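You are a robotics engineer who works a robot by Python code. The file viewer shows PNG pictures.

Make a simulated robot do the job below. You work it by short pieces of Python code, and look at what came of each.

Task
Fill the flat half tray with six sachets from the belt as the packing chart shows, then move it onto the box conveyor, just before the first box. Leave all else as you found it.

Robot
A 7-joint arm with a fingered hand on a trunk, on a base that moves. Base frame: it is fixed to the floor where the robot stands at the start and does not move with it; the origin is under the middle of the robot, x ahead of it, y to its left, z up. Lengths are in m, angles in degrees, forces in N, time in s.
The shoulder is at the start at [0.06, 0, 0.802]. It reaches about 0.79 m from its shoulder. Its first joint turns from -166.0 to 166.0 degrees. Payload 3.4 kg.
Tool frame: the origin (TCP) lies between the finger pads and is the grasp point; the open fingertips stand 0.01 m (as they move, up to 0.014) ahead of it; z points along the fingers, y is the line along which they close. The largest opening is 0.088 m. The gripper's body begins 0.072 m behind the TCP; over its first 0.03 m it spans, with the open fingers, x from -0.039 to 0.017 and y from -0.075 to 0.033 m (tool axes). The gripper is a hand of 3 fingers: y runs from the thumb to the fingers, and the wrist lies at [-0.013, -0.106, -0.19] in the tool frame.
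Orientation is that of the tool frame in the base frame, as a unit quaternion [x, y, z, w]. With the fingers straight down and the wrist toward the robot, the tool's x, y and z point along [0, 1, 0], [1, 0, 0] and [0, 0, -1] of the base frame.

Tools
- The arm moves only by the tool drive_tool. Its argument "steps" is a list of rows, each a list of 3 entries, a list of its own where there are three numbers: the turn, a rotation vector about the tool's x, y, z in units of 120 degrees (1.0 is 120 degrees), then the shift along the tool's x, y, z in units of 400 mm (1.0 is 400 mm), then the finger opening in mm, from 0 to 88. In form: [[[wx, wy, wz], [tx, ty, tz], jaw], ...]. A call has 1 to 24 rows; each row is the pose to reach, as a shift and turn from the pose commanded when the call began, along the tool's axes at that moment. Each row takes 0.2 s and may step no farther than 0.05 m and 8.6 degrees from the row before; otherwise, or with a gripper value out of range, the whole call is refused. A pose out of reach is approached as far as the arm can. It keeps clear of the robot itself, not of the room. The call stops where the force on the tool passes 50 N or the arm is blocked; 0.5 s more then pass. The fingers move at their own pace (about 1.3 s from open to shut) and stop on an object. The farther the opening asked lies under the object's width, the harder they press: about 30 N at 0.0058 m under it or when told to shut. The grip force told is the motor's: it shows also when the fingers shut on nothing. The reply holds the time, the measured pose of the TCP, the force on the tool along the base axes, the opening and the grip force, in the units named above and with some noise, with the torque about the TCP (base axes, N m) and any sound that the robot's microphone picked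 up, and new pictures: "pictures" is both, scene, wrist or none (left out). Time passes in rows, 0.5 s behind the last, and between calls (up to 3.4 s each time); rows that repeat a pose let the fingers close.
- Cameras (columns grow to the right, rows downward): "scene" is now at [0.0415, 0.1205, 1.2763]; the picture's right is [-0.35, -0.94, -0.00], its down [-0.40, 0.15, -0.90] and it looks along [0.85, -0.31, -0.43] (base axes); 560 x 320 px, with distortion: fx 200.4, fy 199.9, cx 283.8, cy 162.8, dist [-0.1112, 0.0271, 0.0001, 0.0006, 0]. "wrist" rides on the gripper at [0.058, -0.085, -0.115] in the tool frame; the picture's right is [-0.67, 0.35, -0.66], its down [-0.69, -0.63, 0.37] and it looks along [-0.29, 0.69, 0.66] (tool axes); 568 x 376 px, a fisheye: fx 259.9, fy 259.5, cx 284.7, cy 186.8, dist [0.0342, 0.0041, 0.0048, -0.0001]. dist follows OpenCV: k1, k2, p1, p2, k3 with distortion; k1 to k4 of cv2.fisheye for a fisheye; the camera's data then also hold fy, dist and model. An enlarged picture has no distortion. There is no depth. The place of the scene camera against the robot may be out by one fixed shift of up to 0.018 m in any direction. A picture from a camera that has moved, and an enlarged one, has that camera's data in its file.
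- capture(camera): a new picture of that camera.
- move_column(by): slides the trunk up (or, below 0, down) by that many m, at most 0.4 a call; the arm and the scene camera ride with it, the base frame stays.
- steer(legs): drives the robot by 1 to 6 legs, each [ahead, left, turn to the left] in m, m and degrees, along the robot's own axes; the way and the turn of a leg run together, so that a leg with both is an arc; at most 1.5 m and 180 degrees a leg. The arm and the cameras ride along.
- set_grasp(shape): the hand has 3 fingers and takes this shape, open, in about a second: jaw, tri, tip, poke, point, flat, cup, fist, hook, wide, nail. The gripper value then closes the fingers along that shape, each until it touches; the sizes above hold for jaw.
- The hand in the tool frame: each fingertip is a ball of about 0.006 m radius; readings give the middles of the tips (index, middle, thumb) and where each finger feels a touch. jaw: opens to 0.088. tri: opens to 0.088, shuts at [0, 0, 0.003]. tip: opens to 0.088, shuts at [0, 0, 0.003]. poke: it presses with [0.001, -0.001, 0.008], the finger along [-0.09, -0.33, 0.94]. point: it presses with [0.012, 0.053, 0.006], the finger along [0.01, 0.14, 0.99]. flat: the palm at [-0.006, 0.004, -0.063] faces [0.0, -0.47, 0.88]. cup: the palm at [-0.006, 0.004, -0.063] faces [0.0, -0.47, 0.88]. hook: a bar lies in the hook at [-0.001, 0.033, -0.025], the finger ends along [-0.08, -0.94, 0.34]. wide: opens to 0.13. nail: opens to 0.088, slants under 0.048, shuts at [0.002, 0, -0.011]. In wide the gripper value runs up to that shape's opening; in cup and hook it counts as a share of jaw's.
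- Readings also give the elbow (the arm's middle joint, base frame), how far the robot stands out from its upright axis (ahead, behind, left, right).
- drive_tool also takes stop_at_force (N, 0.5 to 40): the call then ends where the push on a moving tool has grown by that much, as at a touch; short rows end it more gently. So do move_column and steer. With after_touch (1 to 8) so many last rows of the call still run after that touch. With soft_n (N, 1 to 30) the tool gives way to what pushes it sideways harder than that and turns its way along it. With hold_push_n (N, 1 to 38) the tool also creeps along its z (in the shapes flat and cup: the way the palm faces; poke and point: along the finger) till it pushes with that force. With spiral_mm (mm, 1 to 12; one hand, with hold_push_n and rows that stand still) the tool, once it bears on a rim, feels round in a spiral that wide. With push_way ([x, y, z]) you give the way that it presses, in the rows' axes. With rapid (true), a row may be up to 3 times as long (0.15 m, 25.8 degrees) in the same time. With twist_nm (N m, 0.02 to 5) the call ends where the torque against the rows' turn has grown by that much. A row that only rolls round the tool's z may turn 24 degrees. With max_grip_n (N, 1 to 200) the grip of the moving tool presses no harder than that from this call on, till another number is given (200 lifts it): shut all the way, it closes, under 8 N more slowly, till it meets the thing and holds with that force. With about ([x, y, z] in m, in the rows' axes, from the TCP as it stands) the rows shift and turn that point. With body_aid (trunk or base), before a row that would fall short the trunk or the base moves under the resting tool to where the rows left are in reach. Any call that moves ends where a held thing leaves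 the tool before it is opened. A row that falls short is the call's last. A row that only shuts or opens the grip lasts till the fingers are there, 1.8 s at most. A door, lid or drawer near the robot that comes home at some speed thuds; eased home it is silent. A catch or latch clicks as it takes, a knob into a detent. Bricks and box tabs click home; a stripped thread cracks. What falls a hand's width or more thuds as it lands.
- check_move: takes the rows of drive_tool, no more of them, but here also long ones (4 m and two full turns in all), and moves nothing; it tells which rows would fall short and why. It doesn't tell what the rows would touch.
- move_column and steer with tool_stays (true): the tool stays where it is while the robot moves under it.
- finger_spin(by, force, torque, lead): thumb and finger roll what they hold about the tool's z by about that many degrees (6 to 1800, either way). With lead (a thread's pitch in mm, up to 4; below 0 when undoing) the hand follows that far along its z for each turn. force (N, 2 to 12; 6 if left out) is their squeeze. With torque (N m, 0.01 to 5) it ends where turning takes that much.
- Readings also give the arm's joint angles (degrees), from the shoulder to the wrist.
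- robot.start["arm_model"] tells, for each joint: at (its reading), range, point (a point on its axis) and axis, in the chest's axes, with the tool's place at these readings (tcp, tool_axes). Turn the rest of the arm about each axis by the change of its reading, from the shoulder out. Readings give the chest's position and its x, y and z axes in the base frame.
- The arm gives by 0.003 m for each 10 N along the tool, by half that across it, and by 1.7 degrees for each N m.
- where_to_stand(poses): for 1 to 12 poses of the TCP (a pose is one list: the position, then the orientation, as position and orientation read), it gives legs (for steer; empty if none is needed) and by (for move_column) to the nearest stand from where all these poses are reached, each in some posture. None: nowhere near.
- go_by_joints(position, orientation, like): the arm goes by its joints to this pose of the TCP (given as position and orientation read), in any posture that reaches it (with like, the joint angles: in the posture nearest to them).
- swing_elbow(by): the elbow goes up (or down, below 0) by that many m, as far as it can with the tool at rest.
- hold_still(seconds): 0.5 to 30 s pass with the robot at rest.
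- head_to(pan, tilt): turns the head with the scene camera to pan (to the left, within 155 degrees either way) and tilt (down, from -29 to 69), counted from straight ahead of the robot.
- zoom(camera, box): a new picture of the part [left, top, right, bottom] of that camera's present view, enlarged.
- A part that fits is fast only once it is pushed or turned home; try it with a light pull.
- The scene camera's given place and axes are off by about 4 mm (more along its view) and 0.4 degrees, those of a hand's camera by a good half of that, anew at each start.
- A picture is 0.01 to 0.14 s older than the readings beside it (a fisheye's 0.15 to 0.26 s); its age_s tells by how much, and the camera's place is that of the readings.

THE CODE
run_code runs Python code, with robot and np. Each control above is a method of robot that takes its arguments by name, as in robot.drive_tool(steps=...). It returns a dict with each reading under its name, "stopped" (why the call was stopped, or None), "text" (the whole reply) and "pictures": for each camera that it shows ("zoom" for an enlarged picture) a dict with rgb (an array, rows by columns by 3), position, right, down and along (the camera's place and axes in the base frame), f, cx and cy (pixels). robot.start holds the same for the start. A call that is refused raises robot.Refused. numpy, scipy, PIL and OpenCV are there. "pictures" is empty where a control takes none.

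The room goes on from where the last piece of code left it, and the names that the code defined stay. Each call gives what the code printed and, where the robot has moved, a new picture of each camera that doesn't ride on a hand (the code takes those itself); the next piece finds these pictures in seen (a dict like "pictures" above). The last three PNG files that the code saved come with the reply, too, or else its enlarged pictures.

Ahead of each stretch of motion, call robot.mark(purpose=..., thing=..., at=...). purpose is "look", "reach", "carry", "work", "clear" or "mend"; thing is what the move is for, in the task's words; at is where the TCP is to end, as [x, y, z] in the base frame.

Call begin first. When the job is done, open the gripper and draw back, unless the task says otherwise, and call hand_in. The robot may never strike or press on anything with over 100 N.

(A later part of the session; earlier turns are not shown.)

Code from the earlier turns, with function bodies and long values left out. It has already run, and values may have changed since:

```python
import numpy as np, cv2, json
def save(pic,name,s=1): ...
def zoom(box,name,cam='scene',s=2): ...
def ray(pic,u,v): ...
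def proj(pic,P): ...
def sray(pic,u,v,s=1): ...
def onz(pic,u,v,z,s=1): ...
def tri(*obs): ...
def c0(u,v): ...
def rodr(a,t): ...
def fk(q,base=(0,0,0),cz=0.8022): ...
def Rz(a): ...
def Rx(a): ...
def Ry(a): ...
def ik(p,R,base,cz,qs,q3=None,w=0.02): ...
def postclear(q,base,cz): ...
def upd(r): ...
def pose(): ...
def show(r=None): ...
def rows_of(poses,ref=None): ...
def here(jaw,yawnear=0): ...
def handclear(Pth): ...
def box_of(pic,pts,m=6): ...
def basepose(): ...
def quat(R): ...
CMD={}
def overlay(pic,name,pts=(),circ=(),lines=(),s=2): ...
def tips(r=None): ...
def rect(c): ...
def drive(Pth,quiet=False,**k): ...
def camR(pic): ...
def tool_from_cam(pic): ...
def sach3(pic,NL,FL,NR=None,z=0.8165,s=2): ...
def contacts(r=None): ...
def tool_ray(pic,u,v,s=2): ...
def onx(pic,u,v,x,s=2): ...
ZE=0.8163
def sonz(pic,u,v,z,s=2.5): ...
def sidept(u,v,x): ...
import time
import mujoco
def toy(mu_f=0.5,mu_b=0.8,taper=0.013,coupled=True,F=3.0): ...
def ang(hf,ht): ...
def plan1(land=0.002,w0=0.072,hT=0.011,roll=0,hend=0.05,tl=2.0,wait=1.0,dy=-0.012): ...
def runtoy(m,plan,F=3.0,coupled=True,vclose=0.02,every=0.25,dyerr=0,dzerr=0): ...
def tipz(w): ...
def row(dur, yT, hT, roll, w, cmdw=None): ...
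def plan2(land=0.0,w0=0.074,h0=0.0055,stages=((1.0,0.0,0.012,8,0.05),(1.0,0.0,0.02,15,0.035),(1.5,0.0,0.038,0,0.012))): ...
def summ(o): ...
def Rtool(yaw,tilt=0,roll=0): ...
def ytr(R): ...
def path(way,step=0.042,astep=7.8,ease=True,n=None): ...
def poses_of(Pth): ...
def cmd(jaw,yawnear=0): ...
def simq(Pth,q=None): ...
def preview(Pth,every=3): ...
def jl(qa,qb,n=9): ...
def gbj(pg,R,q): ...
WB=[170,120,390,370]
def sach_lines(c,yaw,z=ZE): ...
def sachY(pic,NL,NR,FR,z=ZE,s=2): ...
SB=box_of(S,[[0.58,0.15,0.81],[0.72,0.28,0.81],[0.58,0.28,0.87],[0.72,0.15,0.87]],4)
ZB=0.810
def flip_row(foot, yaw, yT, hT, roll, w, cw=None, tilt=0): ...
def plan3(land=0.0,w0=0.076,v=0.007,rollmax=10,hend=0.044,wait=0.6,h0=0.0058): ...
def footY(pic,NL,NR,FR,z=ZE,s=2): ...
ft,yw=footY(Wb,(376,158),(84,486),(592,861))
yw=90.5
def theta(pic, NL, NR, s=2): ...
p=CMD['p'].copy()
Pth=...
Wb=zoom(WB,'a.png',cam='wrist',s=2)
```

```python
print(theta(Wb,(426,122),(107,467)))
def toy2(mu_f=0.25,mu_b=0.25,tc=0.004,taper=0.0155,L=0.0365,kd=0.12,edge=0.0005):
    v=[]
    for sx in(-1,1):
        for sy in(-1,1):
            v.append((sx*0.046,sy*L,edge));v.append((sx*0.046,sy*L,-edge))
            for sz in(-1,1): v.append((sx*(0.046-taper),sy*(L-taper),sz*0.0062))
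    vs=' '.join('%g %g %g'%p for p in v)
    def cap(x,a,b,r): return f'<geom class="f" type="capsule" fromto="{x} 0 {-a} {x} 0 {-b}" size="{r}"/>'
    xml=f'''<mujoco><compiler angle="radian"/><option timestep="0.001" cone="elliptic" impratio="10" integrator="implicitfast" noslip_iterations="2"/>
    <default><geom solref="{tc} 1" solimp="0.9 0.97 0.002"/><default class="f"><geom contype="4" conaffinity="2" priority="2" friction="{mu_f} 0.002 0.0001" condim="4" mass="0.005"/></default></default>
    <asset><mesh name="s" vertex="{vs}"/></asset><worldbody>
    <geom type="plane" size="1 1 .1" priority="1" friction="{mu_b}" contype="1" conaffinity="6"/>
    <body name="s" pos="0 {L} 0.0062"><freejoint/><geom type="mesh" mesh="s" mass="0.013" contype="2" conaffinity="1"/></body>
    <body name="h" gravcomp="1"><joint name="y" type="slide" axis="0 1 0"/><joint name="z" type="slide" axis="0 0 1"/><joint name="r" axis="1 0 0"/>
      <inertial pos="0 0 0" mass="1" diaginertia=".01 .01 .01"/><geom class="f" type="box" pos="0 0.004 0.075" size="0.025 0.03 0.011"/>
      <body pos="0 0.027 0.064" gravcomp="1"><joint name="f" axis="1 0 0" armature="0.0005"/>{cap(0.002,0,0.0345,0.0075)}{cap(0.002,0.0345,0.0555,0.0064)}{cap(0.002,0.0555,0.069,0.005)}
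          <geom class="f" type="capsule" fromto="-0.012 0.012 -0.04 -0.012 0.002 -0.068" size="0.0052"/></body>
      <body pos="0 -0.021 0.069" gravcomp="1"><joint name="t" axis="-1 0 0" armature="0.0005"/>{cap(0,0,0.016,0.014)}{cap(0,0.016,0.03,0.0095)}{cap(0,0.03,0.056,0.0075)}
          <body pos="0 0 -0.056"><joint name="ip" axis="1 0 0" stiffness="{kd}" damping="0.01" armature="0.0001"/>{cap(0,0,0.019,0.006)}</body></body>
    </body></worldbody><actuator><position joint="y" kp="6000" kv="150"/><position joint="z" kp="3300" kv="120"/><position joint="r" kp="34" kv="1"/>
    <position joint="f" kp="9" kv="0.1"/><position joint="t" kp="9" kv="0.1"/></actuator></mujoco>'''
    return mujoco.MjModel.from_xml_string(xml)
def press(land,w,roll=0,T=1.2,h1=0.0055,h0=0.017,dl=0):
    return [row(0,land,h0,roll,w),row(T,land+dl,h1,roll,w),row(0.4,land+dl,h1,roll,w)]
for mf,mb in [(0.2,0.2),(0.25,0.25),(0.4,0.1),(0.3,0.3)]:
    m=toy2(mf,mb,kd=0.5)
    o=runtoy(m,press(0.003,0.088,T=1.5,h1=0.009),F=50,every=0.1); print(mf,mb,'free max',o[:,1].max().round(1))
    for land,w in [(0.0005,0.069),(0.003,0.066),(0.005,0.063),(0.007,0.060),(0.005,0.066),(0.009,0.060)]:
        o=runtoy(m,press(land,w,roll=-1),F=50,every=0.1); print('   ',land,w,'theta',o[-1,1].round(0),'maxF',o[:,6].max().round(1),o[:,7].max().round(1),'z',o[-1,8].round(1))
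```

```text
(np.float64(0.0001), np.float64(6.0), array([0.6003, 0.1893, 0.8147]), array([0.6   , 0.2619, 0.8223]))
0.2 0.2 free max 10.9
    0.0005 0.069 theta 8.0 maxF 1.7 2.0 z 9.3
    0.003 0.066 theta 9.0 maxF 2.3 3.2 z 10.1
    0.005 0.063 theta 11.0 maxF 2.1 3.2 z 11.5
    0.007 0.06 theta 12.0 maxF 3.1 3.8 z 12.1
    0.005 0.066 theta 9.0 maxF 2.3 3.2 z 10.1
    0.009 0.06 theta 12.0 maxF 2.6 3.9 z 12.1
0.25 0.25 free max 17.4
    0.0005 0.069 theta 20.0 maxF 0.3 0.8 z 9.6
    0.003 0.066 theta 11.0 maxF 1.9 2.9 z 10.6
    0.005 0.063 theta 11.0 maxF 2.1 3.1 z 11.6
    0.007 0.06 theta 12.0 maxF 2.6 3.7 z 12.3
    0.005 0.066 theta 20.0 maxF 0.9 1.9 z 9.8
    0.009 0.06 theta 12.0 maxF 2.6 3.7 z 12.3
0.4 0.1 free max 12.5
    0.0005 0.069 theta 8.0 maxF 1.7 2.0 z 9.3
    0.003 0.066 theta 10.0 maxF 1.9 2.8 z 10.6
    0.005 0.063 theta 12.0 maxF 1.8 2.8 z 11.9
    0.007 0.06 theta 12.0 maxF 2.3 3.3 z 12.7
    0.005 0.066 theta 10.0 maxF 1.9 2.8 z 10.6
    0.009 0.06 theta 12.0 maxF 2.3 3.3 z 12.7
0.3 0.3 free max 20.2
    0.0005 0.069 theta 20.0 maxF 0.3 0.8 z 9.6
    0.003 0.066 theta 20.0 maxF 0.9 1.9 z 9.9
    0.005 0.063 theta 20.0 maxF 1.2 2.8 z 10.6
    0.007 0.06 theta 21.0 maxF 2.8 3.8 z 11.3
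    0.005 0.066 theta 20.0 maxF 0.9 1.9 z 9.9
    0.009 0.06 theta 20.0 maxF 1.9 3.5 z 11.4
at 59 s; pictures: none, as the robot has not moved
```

```python
M2={k:toy2(*k,kd=0.5) for k in [(0.15,0.15),(0.2,0.2),(0.3,0.1),(0.25,0.25)]}
def pe(land,w,h1,dw,dl,roll,T2=0.4,h2=None):
    h2=h1 if h2 is None else h2
    return [row(0,land,0.018,roll,w),row(0.8,land,h1,roll,w),row(0.2,land,h1,roll,w),row(T2,land+dl,h2,roll,w+dw),row(0.3,land+dl,h2,roll,w+dw)]
t0=time.time()
for land,w in [(0.005,0.063),(0.008,0.058)]:
  for roll in (-2,2):
    for h1 in (0.006,0.002,-0.003):
        for dw,dl in [(0,0),(0.004,0),(0.008,0)]:
            res=[runtoy(m,pe(land,w,h1,dw,dl,roll),F=50,every=0.1) for m in M2.values()]
            print(land,w,roll,h1,dw,[int(o[-1,1]) for o in res],'F',max(o[:,6].max() for o in res).round(1))
print(time.time()-t0)
```

```text
0.005 0.063 -2 0.006 0 [-13, 12, 12, 12] F 2.5
0.005 0.063 -2 0.006 0.004 [-12, 22, 20, 21] F 2.4
0.005 0.063 -2 0.006 0.008 [-9, 17, 17, 17] F 2.4
0.005 0.063 -2 0.002 0 [-13, 8, 9, 8] F 4.1
0.005 0.063 -2 0.002 0.004 [-12, 5, 7, 7] F 4.1
0.005 0.063 -2 0.002 0.008 [-11, 0, 0, 0] F 4.1
0.005 0.063 -2 -0.003 0 [-12, 7, 7, 7] F 5.5
0.005 0.063 -2 -0.003 0.004 [0, 0, 6, 0] F 5.5
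0.005 0.063 -2 -0.003 0.008 [0, 0, 0, 0] F 5.5
0.005 0.063 2 0.006 0 [8, 8, 8, 20] F 1.9
0.005 0.063 2 0.006 0.004 [23, 22, 20, 20] F 1.9
0.005 0.063 2 0.006 0.008 [15, 15, 15, 16] F 1.9
0.005 0.063 2 0.002 0 [8, 8, 8, 20] F 2.6
0.005 0.063 2 0.002 0.004 [7, 25, 21, 20] F 2.5
0.005 0.063 2 0.002 0.008 [6, 18, 19, 19] F 2.5
0.005 0.063 2 -0.003 0 [7, 7, 8, 20] F 4.0
0.005 0.063 2 -0.003 0.004 [6, 6, 7, 20] F 3.9
0.005 0.063 2 -0.003 0.008 [0, 0, 6, 18] F 3.9
0.008 0.058 -2 0.006 0 [-5, 13, 0, 13] F 4.4
0.008 0.058 -2 0.006 0.004 [-13, 21, -3, 21] F 4.1
0.008 0.058 -2 0.006 0.008 [-12, 22, -12, 20] F 4.1
0.008 0.058 -2 0.002 0 [-13, 11, 11, 11] F 6.6
0.008 0.058 -2 0.002 0.004 [-12, 26, 20, 26] F 6.3
0.008 0.058 -2 0.002 0.008 [-11, 17, 17, 17] F 6.3
0.008 0.058 -2 -0.003 0 [-13, 7, 8, 8] F 8.1
0.008 0.058 -2 -0.003 0.004 [-12, 7, 7, 7] F 7.8
0.008 0.058 -2 -0.003 0.008 [0, 0, 0, 0] F 7.8
0.008 0.058 2 0.006 0 [10, 9, 9, 9] F 3.5
0.008 0.058 2 0.006 0.004 [28, 28, 21, 22] F 3.5
0.008 0.058 2 0.006 0.008 [26, 24, 22, 22] F 3.5
0.008 0.058 2 0.002 0 [9, 8, 9, 9] F 3.6
0.008 0.058 2 0.002 0.004 [29, 28, 22, 24] F 3.5
0.008 0.058 2 0.002 0.008 [27, 27, 21, 23] F 3.5
0.008 0.058 2 -0.003 0 [29, 8, 9, 11] F 3.9
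0.008 0.058 2 -0.003 0.004 [29, 29, 9, 27] F 3.8
0.008 0.058 2 -0.003 0.008 [30, 28, 21, 23] F 3.8
18.996209859848022
at 59 s; pictures: none, as the robot has not moved
```

```python
def frow(dur,yF,hF,roll,w,cmdw=None):
    # place the index tip at (yF,hF)
    zf=tipz(w)[0]; c,s=np.cos(np.radians(roll)),np.sin(np.radians(roll)); a=(w/2+0.006)
    return (dur,yF-(a*c-zf*s),hF-(-a*s-zf*c),roll,w if cmdw is None else cmdw)
def rock(land=0.008,w=0.061,h1=0.004,dw=0.005,roll=2):
    return [row(0,land,0.02,roll,w),row(0.8,land,h1,roll,w),row(0.2,land,h1,roll,w),row(0.4,land,h1,roll,w+dw),row(0.3,land,h1,roll,w+dw)]
def standup(P,wait=0.8,keys=((1.5,-0.006,0.006,8),(1.5,-0.012,0.014,16),(2.0,-0.016,0.03,10))):
    b=list(P[-1]); b[0]=0.01; b[4]=0; P=P+[tuple(b)]; b[0]=wait; P.append(tuple(b)); y0,z0=b[1],b[2]
    for du,dy,dz,ro in keys: P.append((du,y0+dy,z0+dz,ro,0))
    l=list(P[-1]); l[0]=1.0; P.append(tuple(l)); l[0]=0.7; l[2]+=0.06; P.append(tuple(l)); l[0]=0.3; P.append(tuple(l))
    return P
o=runtoy(M2[(0.2,0.2)],standup(rock()),F=8,coupled=False,vclose=0.016,every=0.3); print(o.round(1))
K={'A':((1.5,-0.006,0.006,8),(1.5,-0.012,0.014,16),(2.0,-0.016,0.03,10)),
   'B':((2.0,-0.006,0.0,2),(1.5,-0.012,0.010,2),(2.0,-0.016,0.028,2)),
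   'C':((1.5,-0.006,0.004,6),(1.5,-0.012,0.010,6),(2.5,-0.016,0.03,6))}
for k,ks in K.items():
    print(k,[summ(runtoy(m,standup(rock(),keys=ks),F=8,coupled=c,vclose=0.016)) for m in M2.values() for c in (True,False)])
```

```text
[[ 0.  -0.   0.   6.2 32.5 61.  -0.  -0.  22.1 -0. ]
 [ 0.3  8.6  2.7  3.8 30.4 61.   0.   0.1 16.9  0. ]
 [ 0.6  9.6  3.9  3.1 31.4 61.   1.6  2.6 12.3 -0.1]
 [ 0.9  8.2  3.9  3.3 31.8 61.   2.3  3.9 10.5 -0.1]
 [ 1.2  9.4  3.8  3.2 30.9 63.1  0.6  3.8 10.3 -0.1]
 [ 1.5 24.9  8.5  0.4 35.3 66.  -0.6  0.8  9.8 -0.5]
 [ 1.8 24.9  8.7  0.4 35.3 64.1  0.9  1.3  9.8 -0.5]
 [ 2.1 25.1  9.1  0.3 35.2 59.3  4.6  2.8  9.9 -0.5]
 [ 2.4 28.3 10.   0.2 36.3 54.5  6.1  4.1 10.2 -0.6]
 [ 2.7 28.8  8.9  0.1 35.5 49.7  6.1  5.3 11.  -0.7]
 [ 3.  29.4  7.1  0.  34.6 44.9  5.5  6.3 11.9 -0.8]
 [ 3.3 29.8  5.3 -0.  33.9 40.2  5.   7.5 12.5 -0.9]
 [ 3.6 30.3  3.3 -0.  33.3 37.   4.3  7.9 12.9 -1. ]
 [ 3.9 62.9 32.2  0.3 57.9 34.1  0.  -0.1 12.5 -2.2]
 [ 4.2 73.3 41.7  0.1 61.8 29.3 -0.  -0.  12.4 -3.5]
 [ 4.5 70.8 37.9  0.2 59.7 24.5 -0.  -0.  13.8 -3.8]
 [ 4.8 58.7 23.5  0.3 52.6 19.7 -0.   0.1 15.4 -4. ]
 [ 5.1 62.2 25.3  0.2 52.8 14.9 -0.   0.  17.  -3.8]
 [ 5.4 67.2 26.9  0.5 52.9 10.1  0.7  0.7 18.6 -3.9]
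 [ 5.7 70.  26.2  2.4 53.   5.3  3.4  3.1 20.6 -4.3]
 [ 6.  68.8 25.6  4.8 53.   2.   5.5  5.  23.  -4.8]
 [ 6.3 68.9 25.6  7.  52.9  0.   6.5  6.6 25.4 -5. ]
 [ 6.6 70.1 25.4  9.3 53.   0.   6.7  6.5 27.8 -5. ]
 [ 6.9 71.1 25.2 11.6 53.   0.   6.7  6.5 30.2 -5. ]
 [ 7.2 72.1 25.  13.9 53.1  0.   6.8  6.4 32.6 -5. ]
 [ 7.5 73.  24.7 16.2 53.1  0.   6.8  6.4 35.  -5. ]
 [ 7.8 73.2 24.7 16.5 53.1  0.   6.8  6.4 35.4 -5. ]
 [ 8.1 73.2 24.7 16.5 53.1  0.   6.8  6.4 35.4 -5. ]
 [ 8.4 73.2 24.7 16.5 53.1  0.   6.8  6.4 35.4 -5.1]
 [ 8.7 73.2 24.7 29.9 53.   0.   6.8  6.4 48.8 -5.1]
 [ 9.  73.2 24.7 55.6 53.   0.   6.8  6.4 74.5 -5.1]
 [ 9.3 73.2 24.7 76.4 53.1  0.   6.8  6.4 95.3 -5.1]
 [ 9.5 73.2 24.7 76.5 53.1  0.   6.8  6.4 95.4 -5.1]]
A [' 73/55', ' 73/54', ' 73/55', ' 73/53', ' 73/54', ' 74/50', ' 73/54', ' 73/52']
B [' 82/49', ' 82/61', ' 82/48', ' 81/57', ' 82/45', ' 82/41', ' 82/46', ' 82/41']
C [' 78/59', ' 77/58', ' 77/57', ' 77/58', ' 78/50', ' 78/46', ' 77/54', ' 78/50']
at 59 s; pictures: none, as the robot has not moved
```

```python
def rock2(w=0.061,h1=0.005,dw=0.005,roll=1,r0=6):
    yF=0.073+0.005   # index just touching the far edge
    land=yF-(w+0.012)
    return [row(0,land+0.006,0.0175,r0,w),row(0.4,land,0.0175,r0,w),row(0.8,land,h1,roll,w),row(0.2,land,h1,roll,w),row(0.4,land,h1,roll,w+dw),row(0.3,land,h1,roll,w+dw)]
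t0=time.time()
for w in (0.056,0.059,0.062,0.065):
  for roll in (-1,1):
    for h1 in (0.004,0.007):
        print(w,roll,h1,*[(dw,[int(runtoy(m,rock2(w,h1,dw,roll),F=50,every=0.1)[-1,1]) for m in M2.values()]) for dw in (0.003,0.006,0.009)])
print(time.time()-t0)
```

```text
0.056 -1 0.004 (0.003, [30, 24, 20, 20]) (0.006, [29, 25, 20, 20]) (0.009, [25, 24, 20, 20])
0.056 -1 0.007 (0.003, [12, 21, 20, 20]) (0.006, [11, 20, 20, 20]) (0.009, [22, 20, 20, 20])
0.056 1 0.004 (0.003, [41, 29, 20, 20]) (0.006, [29, 28, 20, 20]) (0.009, [29, 28, 20, 20])
0.056 1 0.007 (0.003, [29, 22, 20, 21]) (0.006, [28, 22, 20, 21]) (0.009, [27, 21, 20, 20])
0.059 -1 0.004 (0.003, [29, 28, 21, 22]) (0.006, [25, 23, 20, 23]) (0.009, [18, 18, 17, 17])
0.059 -1 0.007 (0.003, [11, 21, 12, 21]) (0.006, [22, 21, 20, 20]) (0.009, [21, 20, 20, 20])
0.059 1 0.004 (0.003, [29, 28, 22, 24]) (0.006, [29, 27, 21, 24]) (0.009, [25, 26, 21, 23])
0.059 1 0.007 (0.003, [28, 23, 20, 21]) (0.006, [27, 21, 20, 21]) (0.009, [24, 20, 20, 20])
0.062 -1 0.004 (0.003, [25, 24, 20, 22]) (0.006, [18, 18, 17, 17]) (0.009, [0, 0, 0, 0])
0.062 -1 0.007 (0.003, [23, 21, 20, 20]) (0.006, [22, 20, 20, 20]) (0.009, [19, 19, 19, 19])
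0.062 1 0.004 (0.003, [28, 28, 21, 24]) (0.006, [25, 26, 22, 23]) (0.009, [18, 19, 20, 19])
0.062 1 0.007 (0.003, [27, 22, 20, 20]) (0.006, [24, 21, 20, 20]) (0.009, [17, 17, 17, 17])
0.065 -1 0.004 (0.003, [7, 7, 8, 19]) (0.006, [0, 0, 0, 12]) (0.009, [0, 0, 0, 0])
0.065 -1 0.007 (0.003, [22, 21, 20, 20]) (0.006, [19, 19, 19, 19]) (0.009, [0, 0, 0, 0])
0.065 1 0.004 (0.003, [6, 6, 7, 7]) (0.006, [6, 6, 6, 6]) (0.009, [0, 0, 0, 0])
0.065 1 0.007 (0.003, [23, 22, 20, 21]) (0.006, [17, 17, 17, 17]) (0.009, [0, 0, 0, 0])
26.135836839675903
at 59 s; pictures: none, as the robot has not moved
```

```python
fx=0.648
def hrow(foot,yaw,yT,hT,roll,S,cw,tilt=0):
    R=Rtool(yaw,tilt,roll); e=np.array([np.cos(np.radians(yaw)),np.sin(np.radians(yaw)),0])
    T=np.array([foot[0],foot[1],ZB+hT])+e*yT
    return [*(T-R@[0,-S/2,0.003]),yaw,tilt,roll,cw]
ft=(fx,0.1775)
Pth=np.array([hrow(ft,90,yT,h,ro,S,cw) for yT,h,ro,S,cw in ((0.008,0.014,2,0.082,66),(0.009,0.0175,5,0.078,60),(0.010,0.018,6,0.074,60),(0.009,0.018,6.5,0.071,60),(0.008,0.018,6.5,0.070,60),(0.008,0.018,6.5,0.070,60))]); print(Pth)
r=drive(Pth); contacts()
Wb=zoom(WB,'a.png',cam='wrist',s=2); print(np.array(tips()))
```

```text
[[ 0.648   0.2266  0.8256 90.      0.      2.     66.    ]
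 [ 0.648   0.2256  0.8271 90.      0.      5.     60.    ]
 [ 0.648   0.2246  0.8271 90.      0.      6.     60.    ]
 [ 0.648   0.2221  0.827  90.      0.      6.5    60.    ]
 [ 0.648   0.2206  0.827  90.      0.      6.5    60.    ]
 [ 0.648   0.2206  0.827  90.      0.      6.5    60.    ]]
t 60.6 stopped stopped in row 6: the held thing left the tool; the commanded pose is now the measured one p [0.6482 0.2203 0.8259] yaw/tilt/roll [89.9 -0.3  6.3] F [0.2, 0.8, 0.1] T [0.01, 0.01, -0.01] w 0.0604 g 0.1
  q [-66.0, 23.6, -0.9, 97.0, 23.0, 32.9, -40.8] elbow [0.5407, -0.1232, 1.1569] base [0.429, -0.2506, 0.5] chest [0.4265, -0.2475, 0.9305] tips [[0.0045, 0.0357, 0.0025], [-0.0096, 0.0365, 0.0034], [-0.0002, -0.0369, 0.0027]]
   {"joints allow a turn about the tool's z of": [50.0, -90.0], 'stopped in row 6': 'the held thing left the tool; the commanded pose is now the measured one'}
  err [ 0.2 -0.3 -1.1]
   index [0.0045, 0.0357, 0.0025] None None
   middle [-0.0096, 0.0365, 0.0034] None None
   thumb [-0.0002, -0.0369, 0.0027] None None
[[0.6438 0.2555 0.8195]
 [0.6579 0.2562 0.8186]
 [0.6483 0.1833 0.8273]]
at 61 s; pictures: scene, a.png
```

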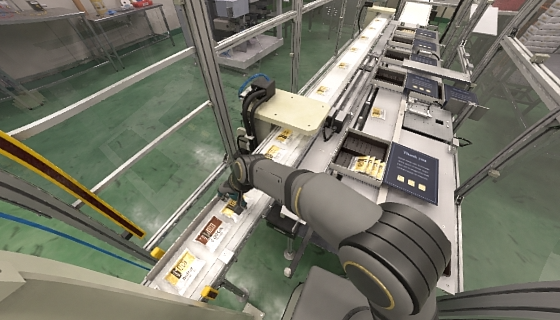

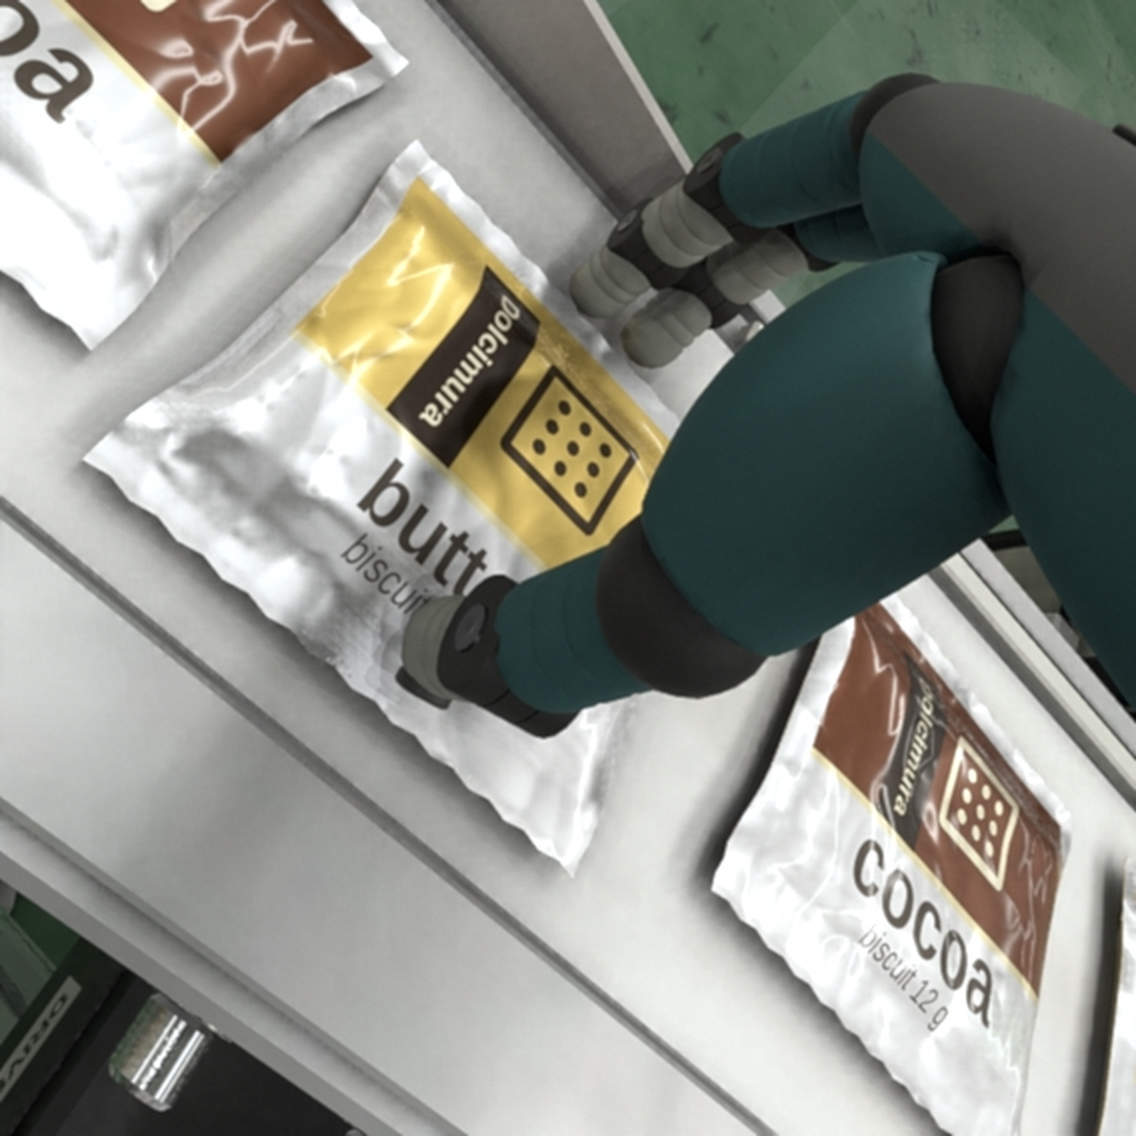

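```python
ft2,yw2=footY(Wb,(416,139),(82,459),(573,878)); print(ft2,yw2)
robot.mark(purpose="work",thing="butter sachet (1)",at=[0.648,0.21,0.845])
T=(0.648,0.1835)
Pth=np.array([hrow(T,90,yT,h,ro,0.0726,cw) for yT,h,ro,cw in ((0.001,0.015,6.5,60),(0.001,0.012,4.5,60),(0.001,0.009,2.5,60),(0.001,0.0065,1,60),(0.001,0.005,0.5,60),(0.001,0.005,0.5,60))]); print(Pth)
r=drive(Pth); contacts()
Wb=zoom(WB,'a.png',cam='wrist',s=2); print(np.array(tips()))
```

```text
foot [0.6447 0.1784 0.8163] corr [ 0.0003 -0.0002 -0.002 ] yaw -2.8 size 0.0938 0.0731
[0.645  0.1781] 87.16175925295292
[[ 0.648   0.2209  0.8239 90.      0.      6.5    60.    ]
 [ 0.648   0.2209  0.8221 90.      0.      4.5    60.    ]
 [ 0.648   0.2209  0.8204 90.      0.      2.5    60.    ]
 [ 0.648   0.2208  0.8189 90.      0.      1.     60.    ]
 [ 0.648   0.2208  0.8177 90.      0.      0.5    60.    ]
 [ 0.648   0.2208  0.8177 90.      0.      0.5    60.    ]]
t 61.9 stopped None p [0.6468 0.2217 0.8197] yaw/tilt/roll [89.9 -0.2  0.6] F [-0.8, -0.8, 2.5] T [0.08, -0.02, -0.02] w 0.0593 g 0.0
  q [-59.8, 22.0, 5.1, 102.8, 31.9, 25.0, -51.1] elbow [0.5497, -0.1335, 1.1619] base [0.429, -0.2506, 0.5] chest [0.4264, -0.2478, 0.9305] tips [[0.0045, 0.0357, 0.0025], [-0.0095, 0.0353, 0.0037], [-0.0002, -0.0369, 0.0027]]
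   {'touch': [None, [-0.0081, 0.0353, 0.0103], [0.0003, -0.032, 0.0075]], "joints allow a turn about the tool's z of": [40.0, -100.0]}
  err [-1.2  0.9  2. ]
   index [0.0045, 0.0357, 0.0025] None None
   middle [-0.0095, 0.0353, 0.0037] [-0.0081, 0.0353, 0.0103] [1.4 0.  6.6]
   thumb [-0.0002, -0.0369, 0.0027] [0.0003, -0.032, 0.0075] [0.5 4.9 4.8]
[[0.6424 0.2574 0.8168]
 [0.6564 0.2569 0.8157]
 [0.6469 0.1848 0.8174]]
at 62 s; pictures: scene, a.png
```

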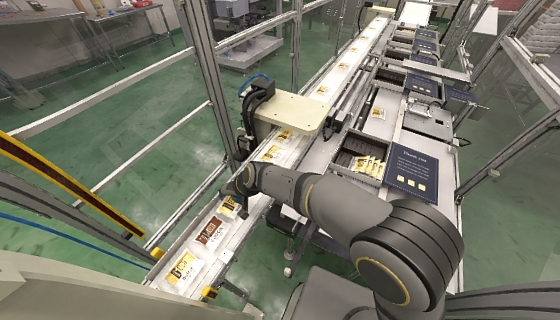

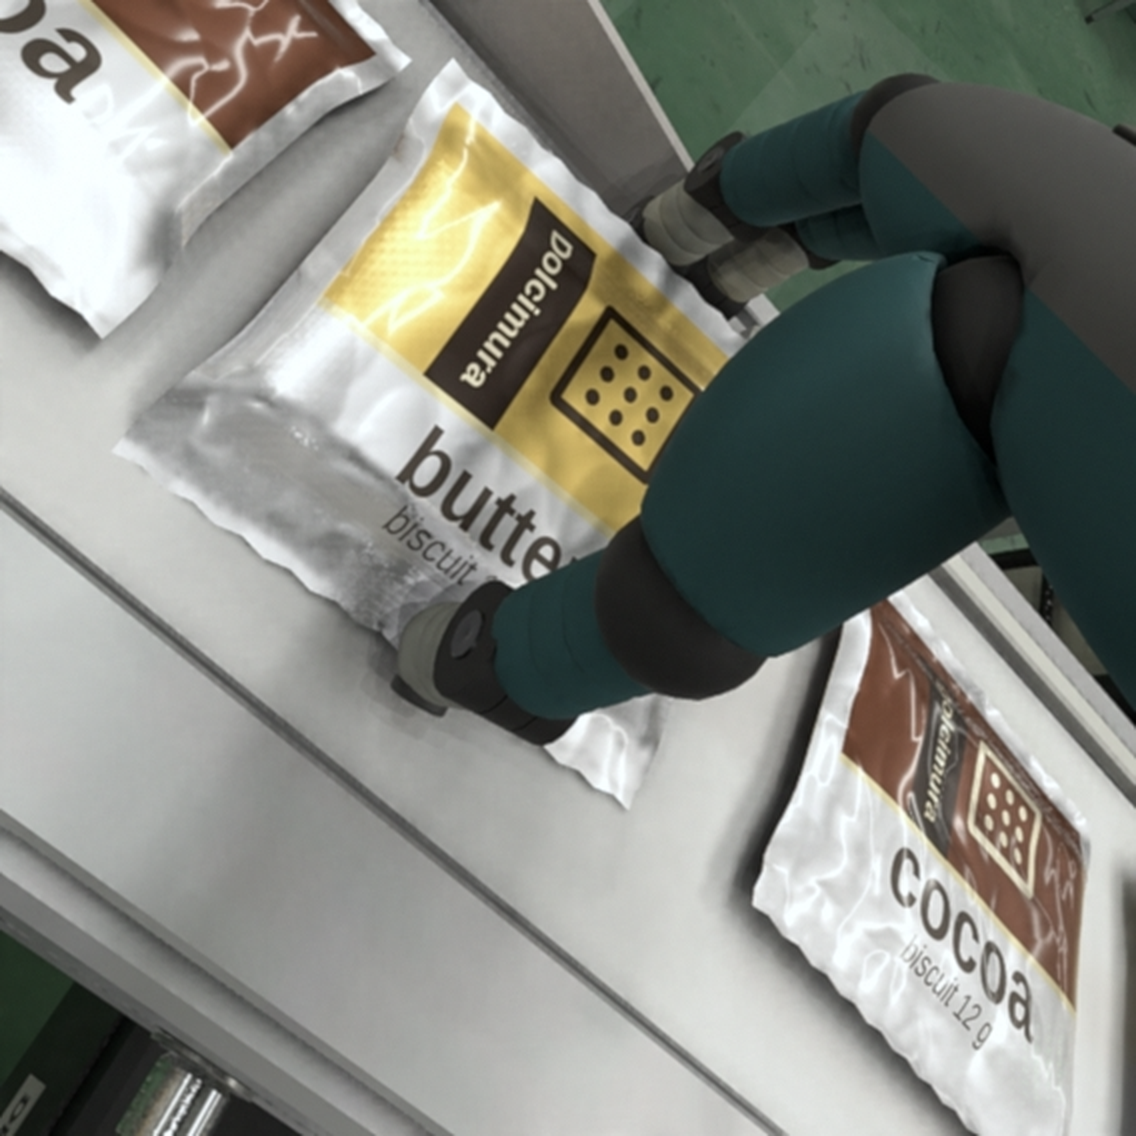

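```python
print(theta(Wb,(453,58),(112,450)))
p=CMD['p'].copy()
Pth=np.array([[p[0],p[1]+dy,p[2]+dz,90,0,ro,0] for dy,dz,ro in ((-0.0005,0.001,0.5),(-0.001,0.002,1),(-0.002,0.0025,1.5),(-0.003,0.003,2),(-0.004,0.0035,2.5),(-0.005,0.004,3))])
r=drive(Pth,max_grip_n=10); contacts()
Za=zoom(SB,'b.png',s=2)
Wb=zoom(WB,'a.png',cam='wrist',s=2); print(np.array(tips()))
```

```text
(np.float64(0.0001), np.float64(18.0), array([0.5983, 0.1837, 0.8114]), array([0.5946, 0.2529, 0.8339]))
t 63.8 stopped None p [0.6487 0.2162 0.8217] yaw/tilt/roll [90.  -0.1  3.1] F [0.1, -0.1, 0.4] T [0.0, -0.03, -0.01] w 0.0443 g 0.1
  q [-61.9, 21.8, 2.7, 101.6, 28.2, 28.1, -47.0] elbow [0.545, -0.1329, 1.1582] base [0.429, -0.2506, 0.5] chest [0.4265, -0.2476, 0.9305] tips [[0.004, 0.0334, 0.0031], [-0.0089, 0.009, 0.0046], [0.0001, -0.037, 0.0019]]
   {'touch': [None, None, [-0.0003, -0.0328, 0.0065]], "joints allow a turn about the tool's z of": [50.0, -100.0]}
  err [0.7 0.4 0. ]
   index [0.004, 0.0334, 0.0031] None None
   middle [-0.0089, 0.009, 0.0046] None None
   thumb [0.0001, -0.037, 0.0019] [-0.0003, -0.0328, 0.0065] [-0.4  4.2  4.6]
[[0.6447 0.2494 0.8168]
 [0.6576 0.2249 0.8166]
 [0.6486 0.1792 0.8218]]
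at 64 s; pictures: scene, b.png, a.png
```

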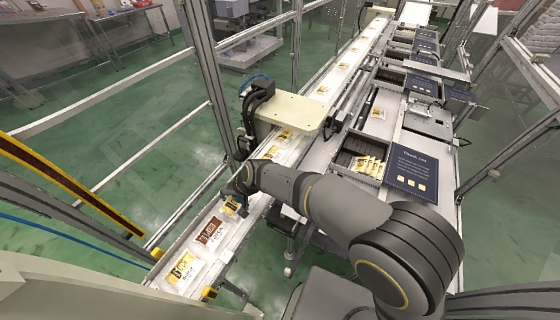

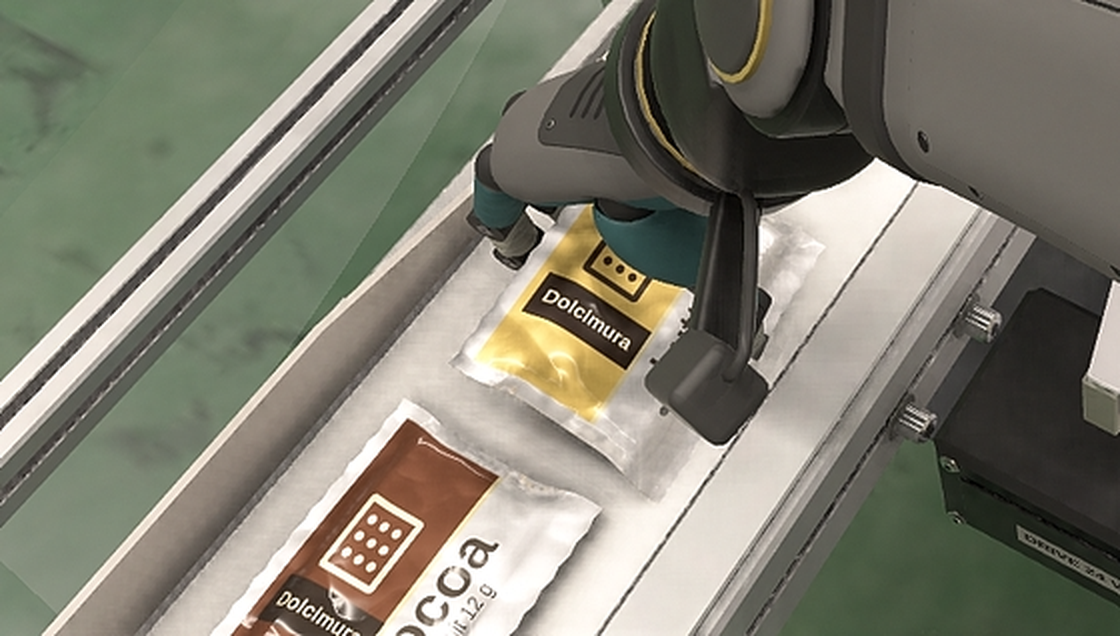

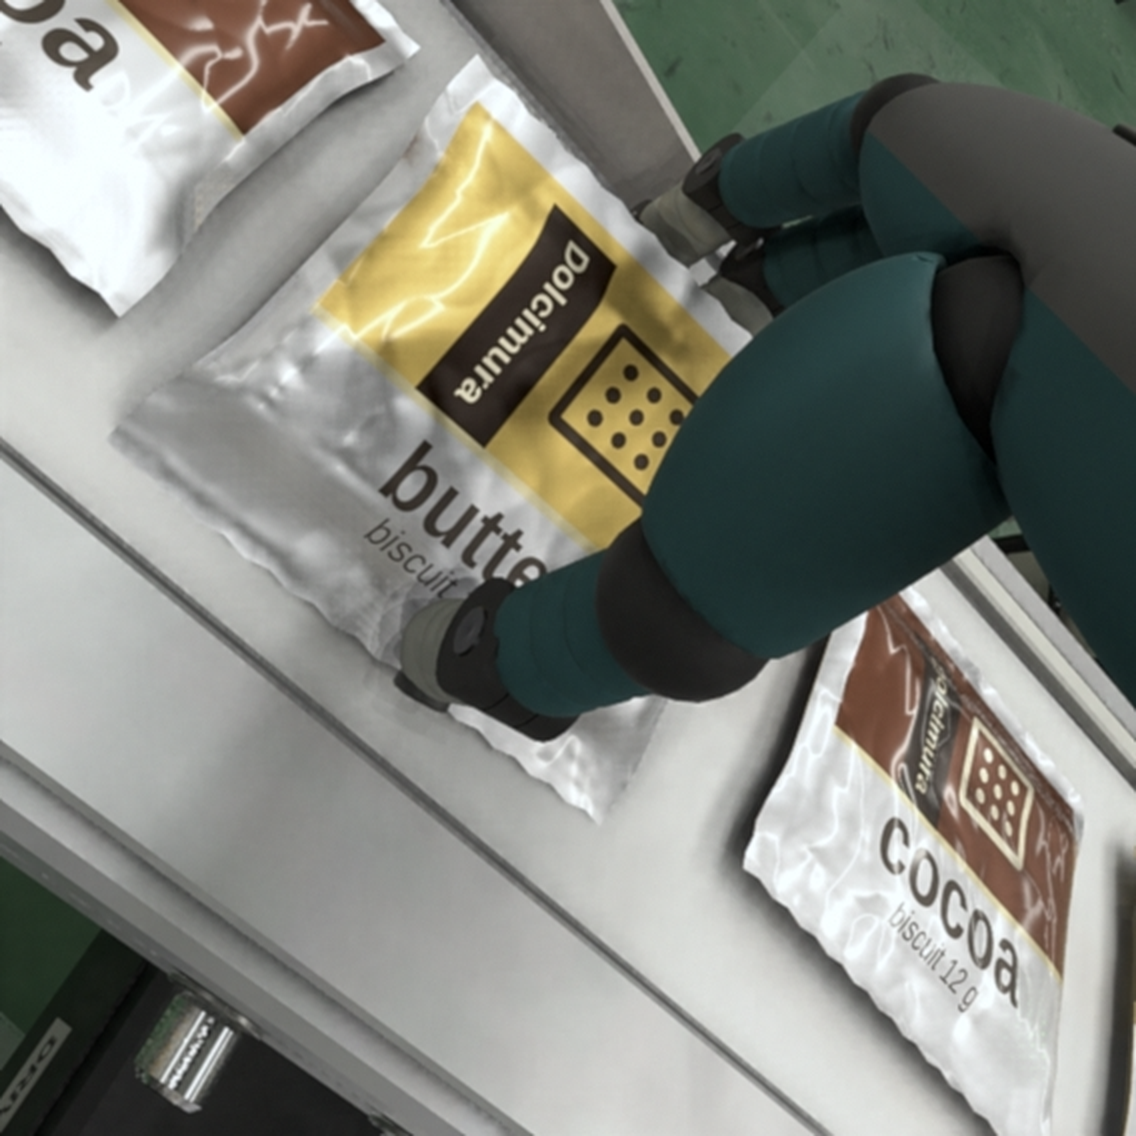

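```python
print(theta(Wb,(478,55),(106,437)))
p=CMD['p'].copy()
Pth=np.array([[p[0],p[1]+dy,p[2]+dz,90,0,ro,0] for dy,dz,ro in ((-0.0005,0.0005,3),(-0.001,0.001,3),(-0.0015,0.0015,3),(-0.002,0.002,3),(-0.0025,0.0025,3),(-0.003,0.003,3))])
r=drive(Pth); contacts()
Za=zoom(SB,'b.png',s=2)
Wb=zoom(WB,'a.png',cam='wrist',s=2); print(np.array(tips()))
```

```text
(np.float64(0.0001), np.float64(25.0), array([0.5977, 0.181 , 0.8104]), array([0.5972, 0.2471, 0.8412]))
t 65.6 stopped None p [0.6477 0.2139 0.8255] yaw/tilt/roll [90.  -0.1  3.1] F [0.1, 0.5, -0.8] T [0.01, 0.0, -0.01] w 0.0086 g 10.4
  q [-61.7, 21.0, 2.7, 102.1, 28.1, 28.4, -47.0] elbow [0.5461, -0.1359, 1.1629] base [0.429, -0.2506, 0.5] chest [0.4265, -0.2476, 0.9305] tips [[0.0043, 0.0101, 0.0014], [-0.0101, -0.0052, 0.0022], [0.0017, -0.0093, 0.0007]]
   {'touch': [None, [-0.0061, -0.0072, 0.0], [-0.0012, -0.0082, -0.0058]], "joints allow a turn about the tool's z of": [50.0, -100.0]}
  err [-0.3  1.1  0.8]
   index [0.0043, 0.0101, 0.0014] None None
   middle [-0.0101, -0.0052, 0.0022] [-0.0061, -0.0072, 0.0] [ 4.  -2.  -2.2]
   thumb [0.0017, -0.0093, 0.0007] [-0.0012, -0.0082, -0.0058] [-2.9  1.1 -6.5]
[[0.6434 0.2239 0.8235]
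 [0.6578 0.2086 0.8236]
 [0.646  0.2046 0.8253]]
at 66 s; pictures: scene, b.png, a.png
```

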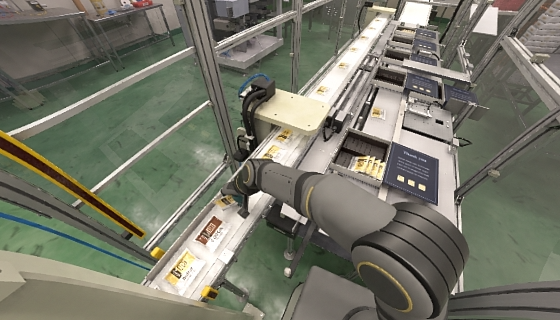

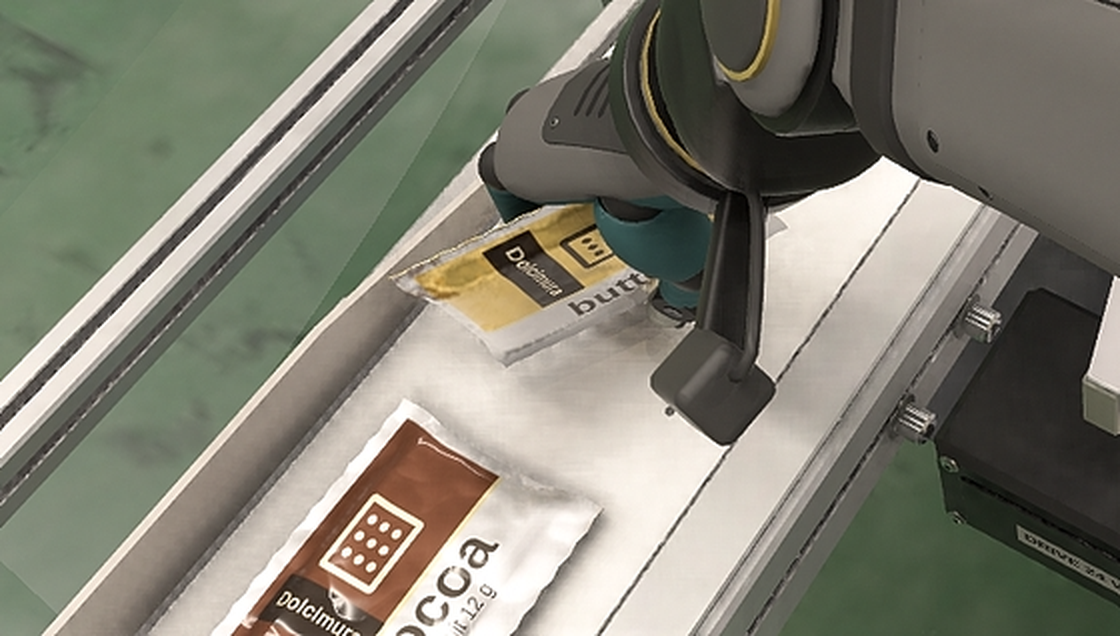

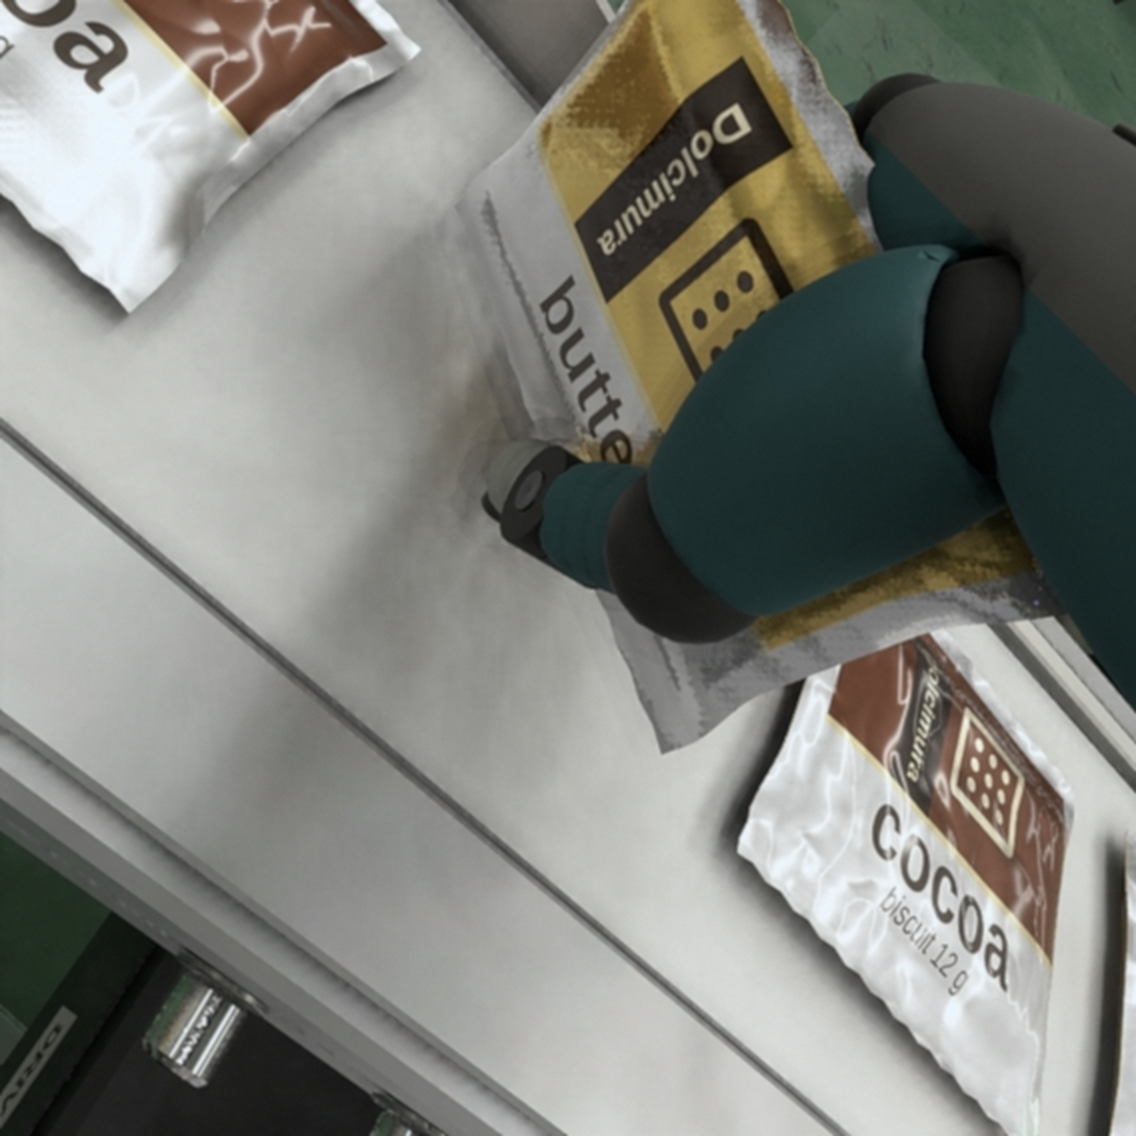

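```python
p=CMD['p'].copy()
Pth=np.array([[p[0],p[1],z,90,0,ro,18] for z,ro in ((0.8247,3),(0.826,2),(0.831,1),(0.838,0),(0.845,0),(0.850,0),(0.851,0))])
r=drive(Pth); contacts()
Za=zoom(SB,'b.png',s=2)
Wb=zoom([150,70,430,370],'a.png',cam='wrist',s=2)
```

```text
t 72.3 stopped None p [0.649  0.2137 0.8518] yaw/tilt/roll [90.  0.  0.] F [-0.4, 0.0, 0.1] T [0.0, -0.02, 0.02] w 0.0123 g 0.0
  q [-59.5, 17.1, 4.4, 103.4, 30.3, 28.9, -48.9] elbow [0.5404, -0.1502, 1.1705] base [0.429, -0.2506, 0.5] chest [0.4265, -0.2476, 0.9305] tips [[0.0046, 0.0095, 0.0011], [-0.0101, 0.0, 0.0023], [0.0026, -0.0137, 0.0011]]
   {"joints allow a turn about the tool's z of": [20.0, -100.0]}
  err [1.  0.9 0.8]
   index [0.0046, 0.0095, 0.0011] None None
   middle [-0.0101, 0.0, 0.0023] None None
   thumb [0.0026, -0.0137, 0.0011] None None
at 72 s; pictures: scene, b.png, a.png
```

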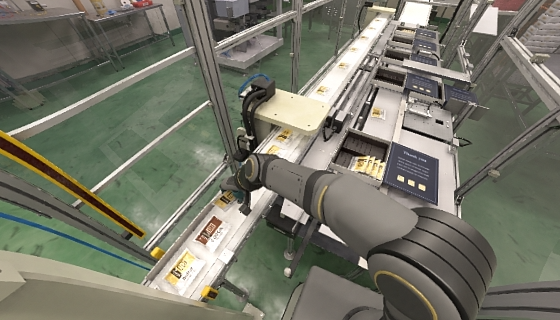

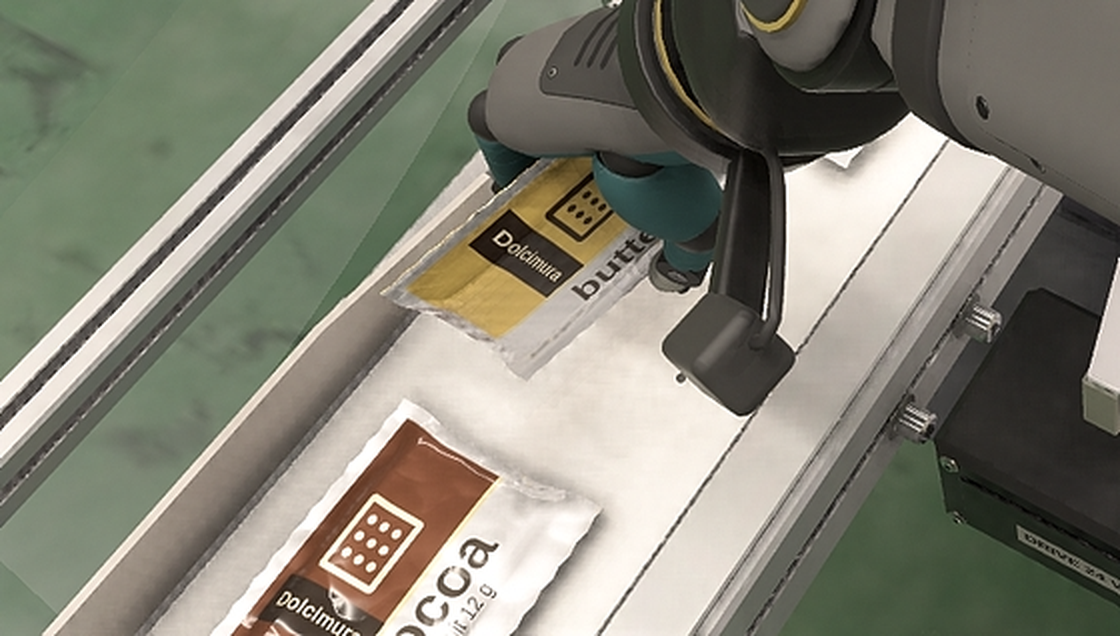

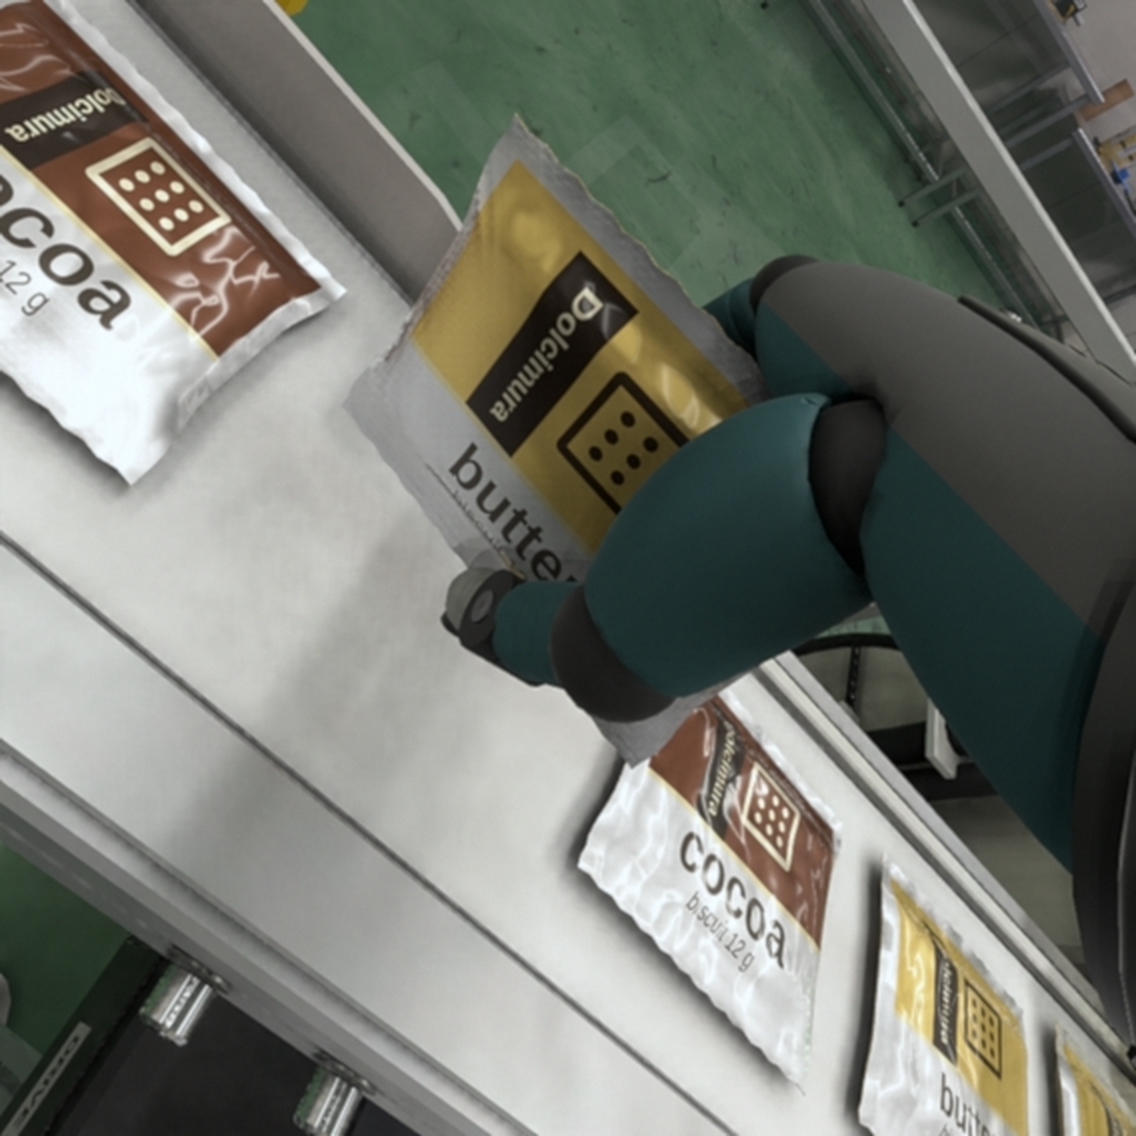

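```python
p=CMD['p'].copy()
Pth=np.array([[p[0],p[1],z,90,0,0,w] for z,w in ((0.846,18),(0.839,22),(0.835,28),(0.835,28))])
r=drive(Pth); contacts()
Za=zoom(SB,'b.png',s=2)
WB2=[150,70,430,370]
Wb=zoom(WB2,'a.png',cam='wrist',s=2)
```

```text
t 73.5 stopped None p [0.6486 0.2123 0.8345] yaw/tilt/roll [90.  0.  0.] F [-0.2, -0.1, -0.7] T [0.02, -0.04, -0.02] w 0.028 g 0.0
  q [-58.4, 18.7, 5.6, 104.6, 32.1, 26.4, -51.3] elbow [0.5425, -0.1464, 1.1675] base [0.429, -0.2506, 0.5] chest [0.4265, -0.2476, 0.9305] tips [[0.0053, 0.02, 0.0027], [-0.0092, 0.0189, 0.003], [0.0001, -0.0203, 0.0032]]
   {"joints allow a turn about the tool's z of": [20.0, -100.0]}
  err [ 0.6 -0.5 -0.5]
   index [0.0053, 0.02, 0.0027] None None
   middle [-0.0092, 0.0189, 0.003] None None
   thumb [0.0001, -0.0203, 0.0032] None None
at 74 s; pictures: scene, b.png, a.png
```

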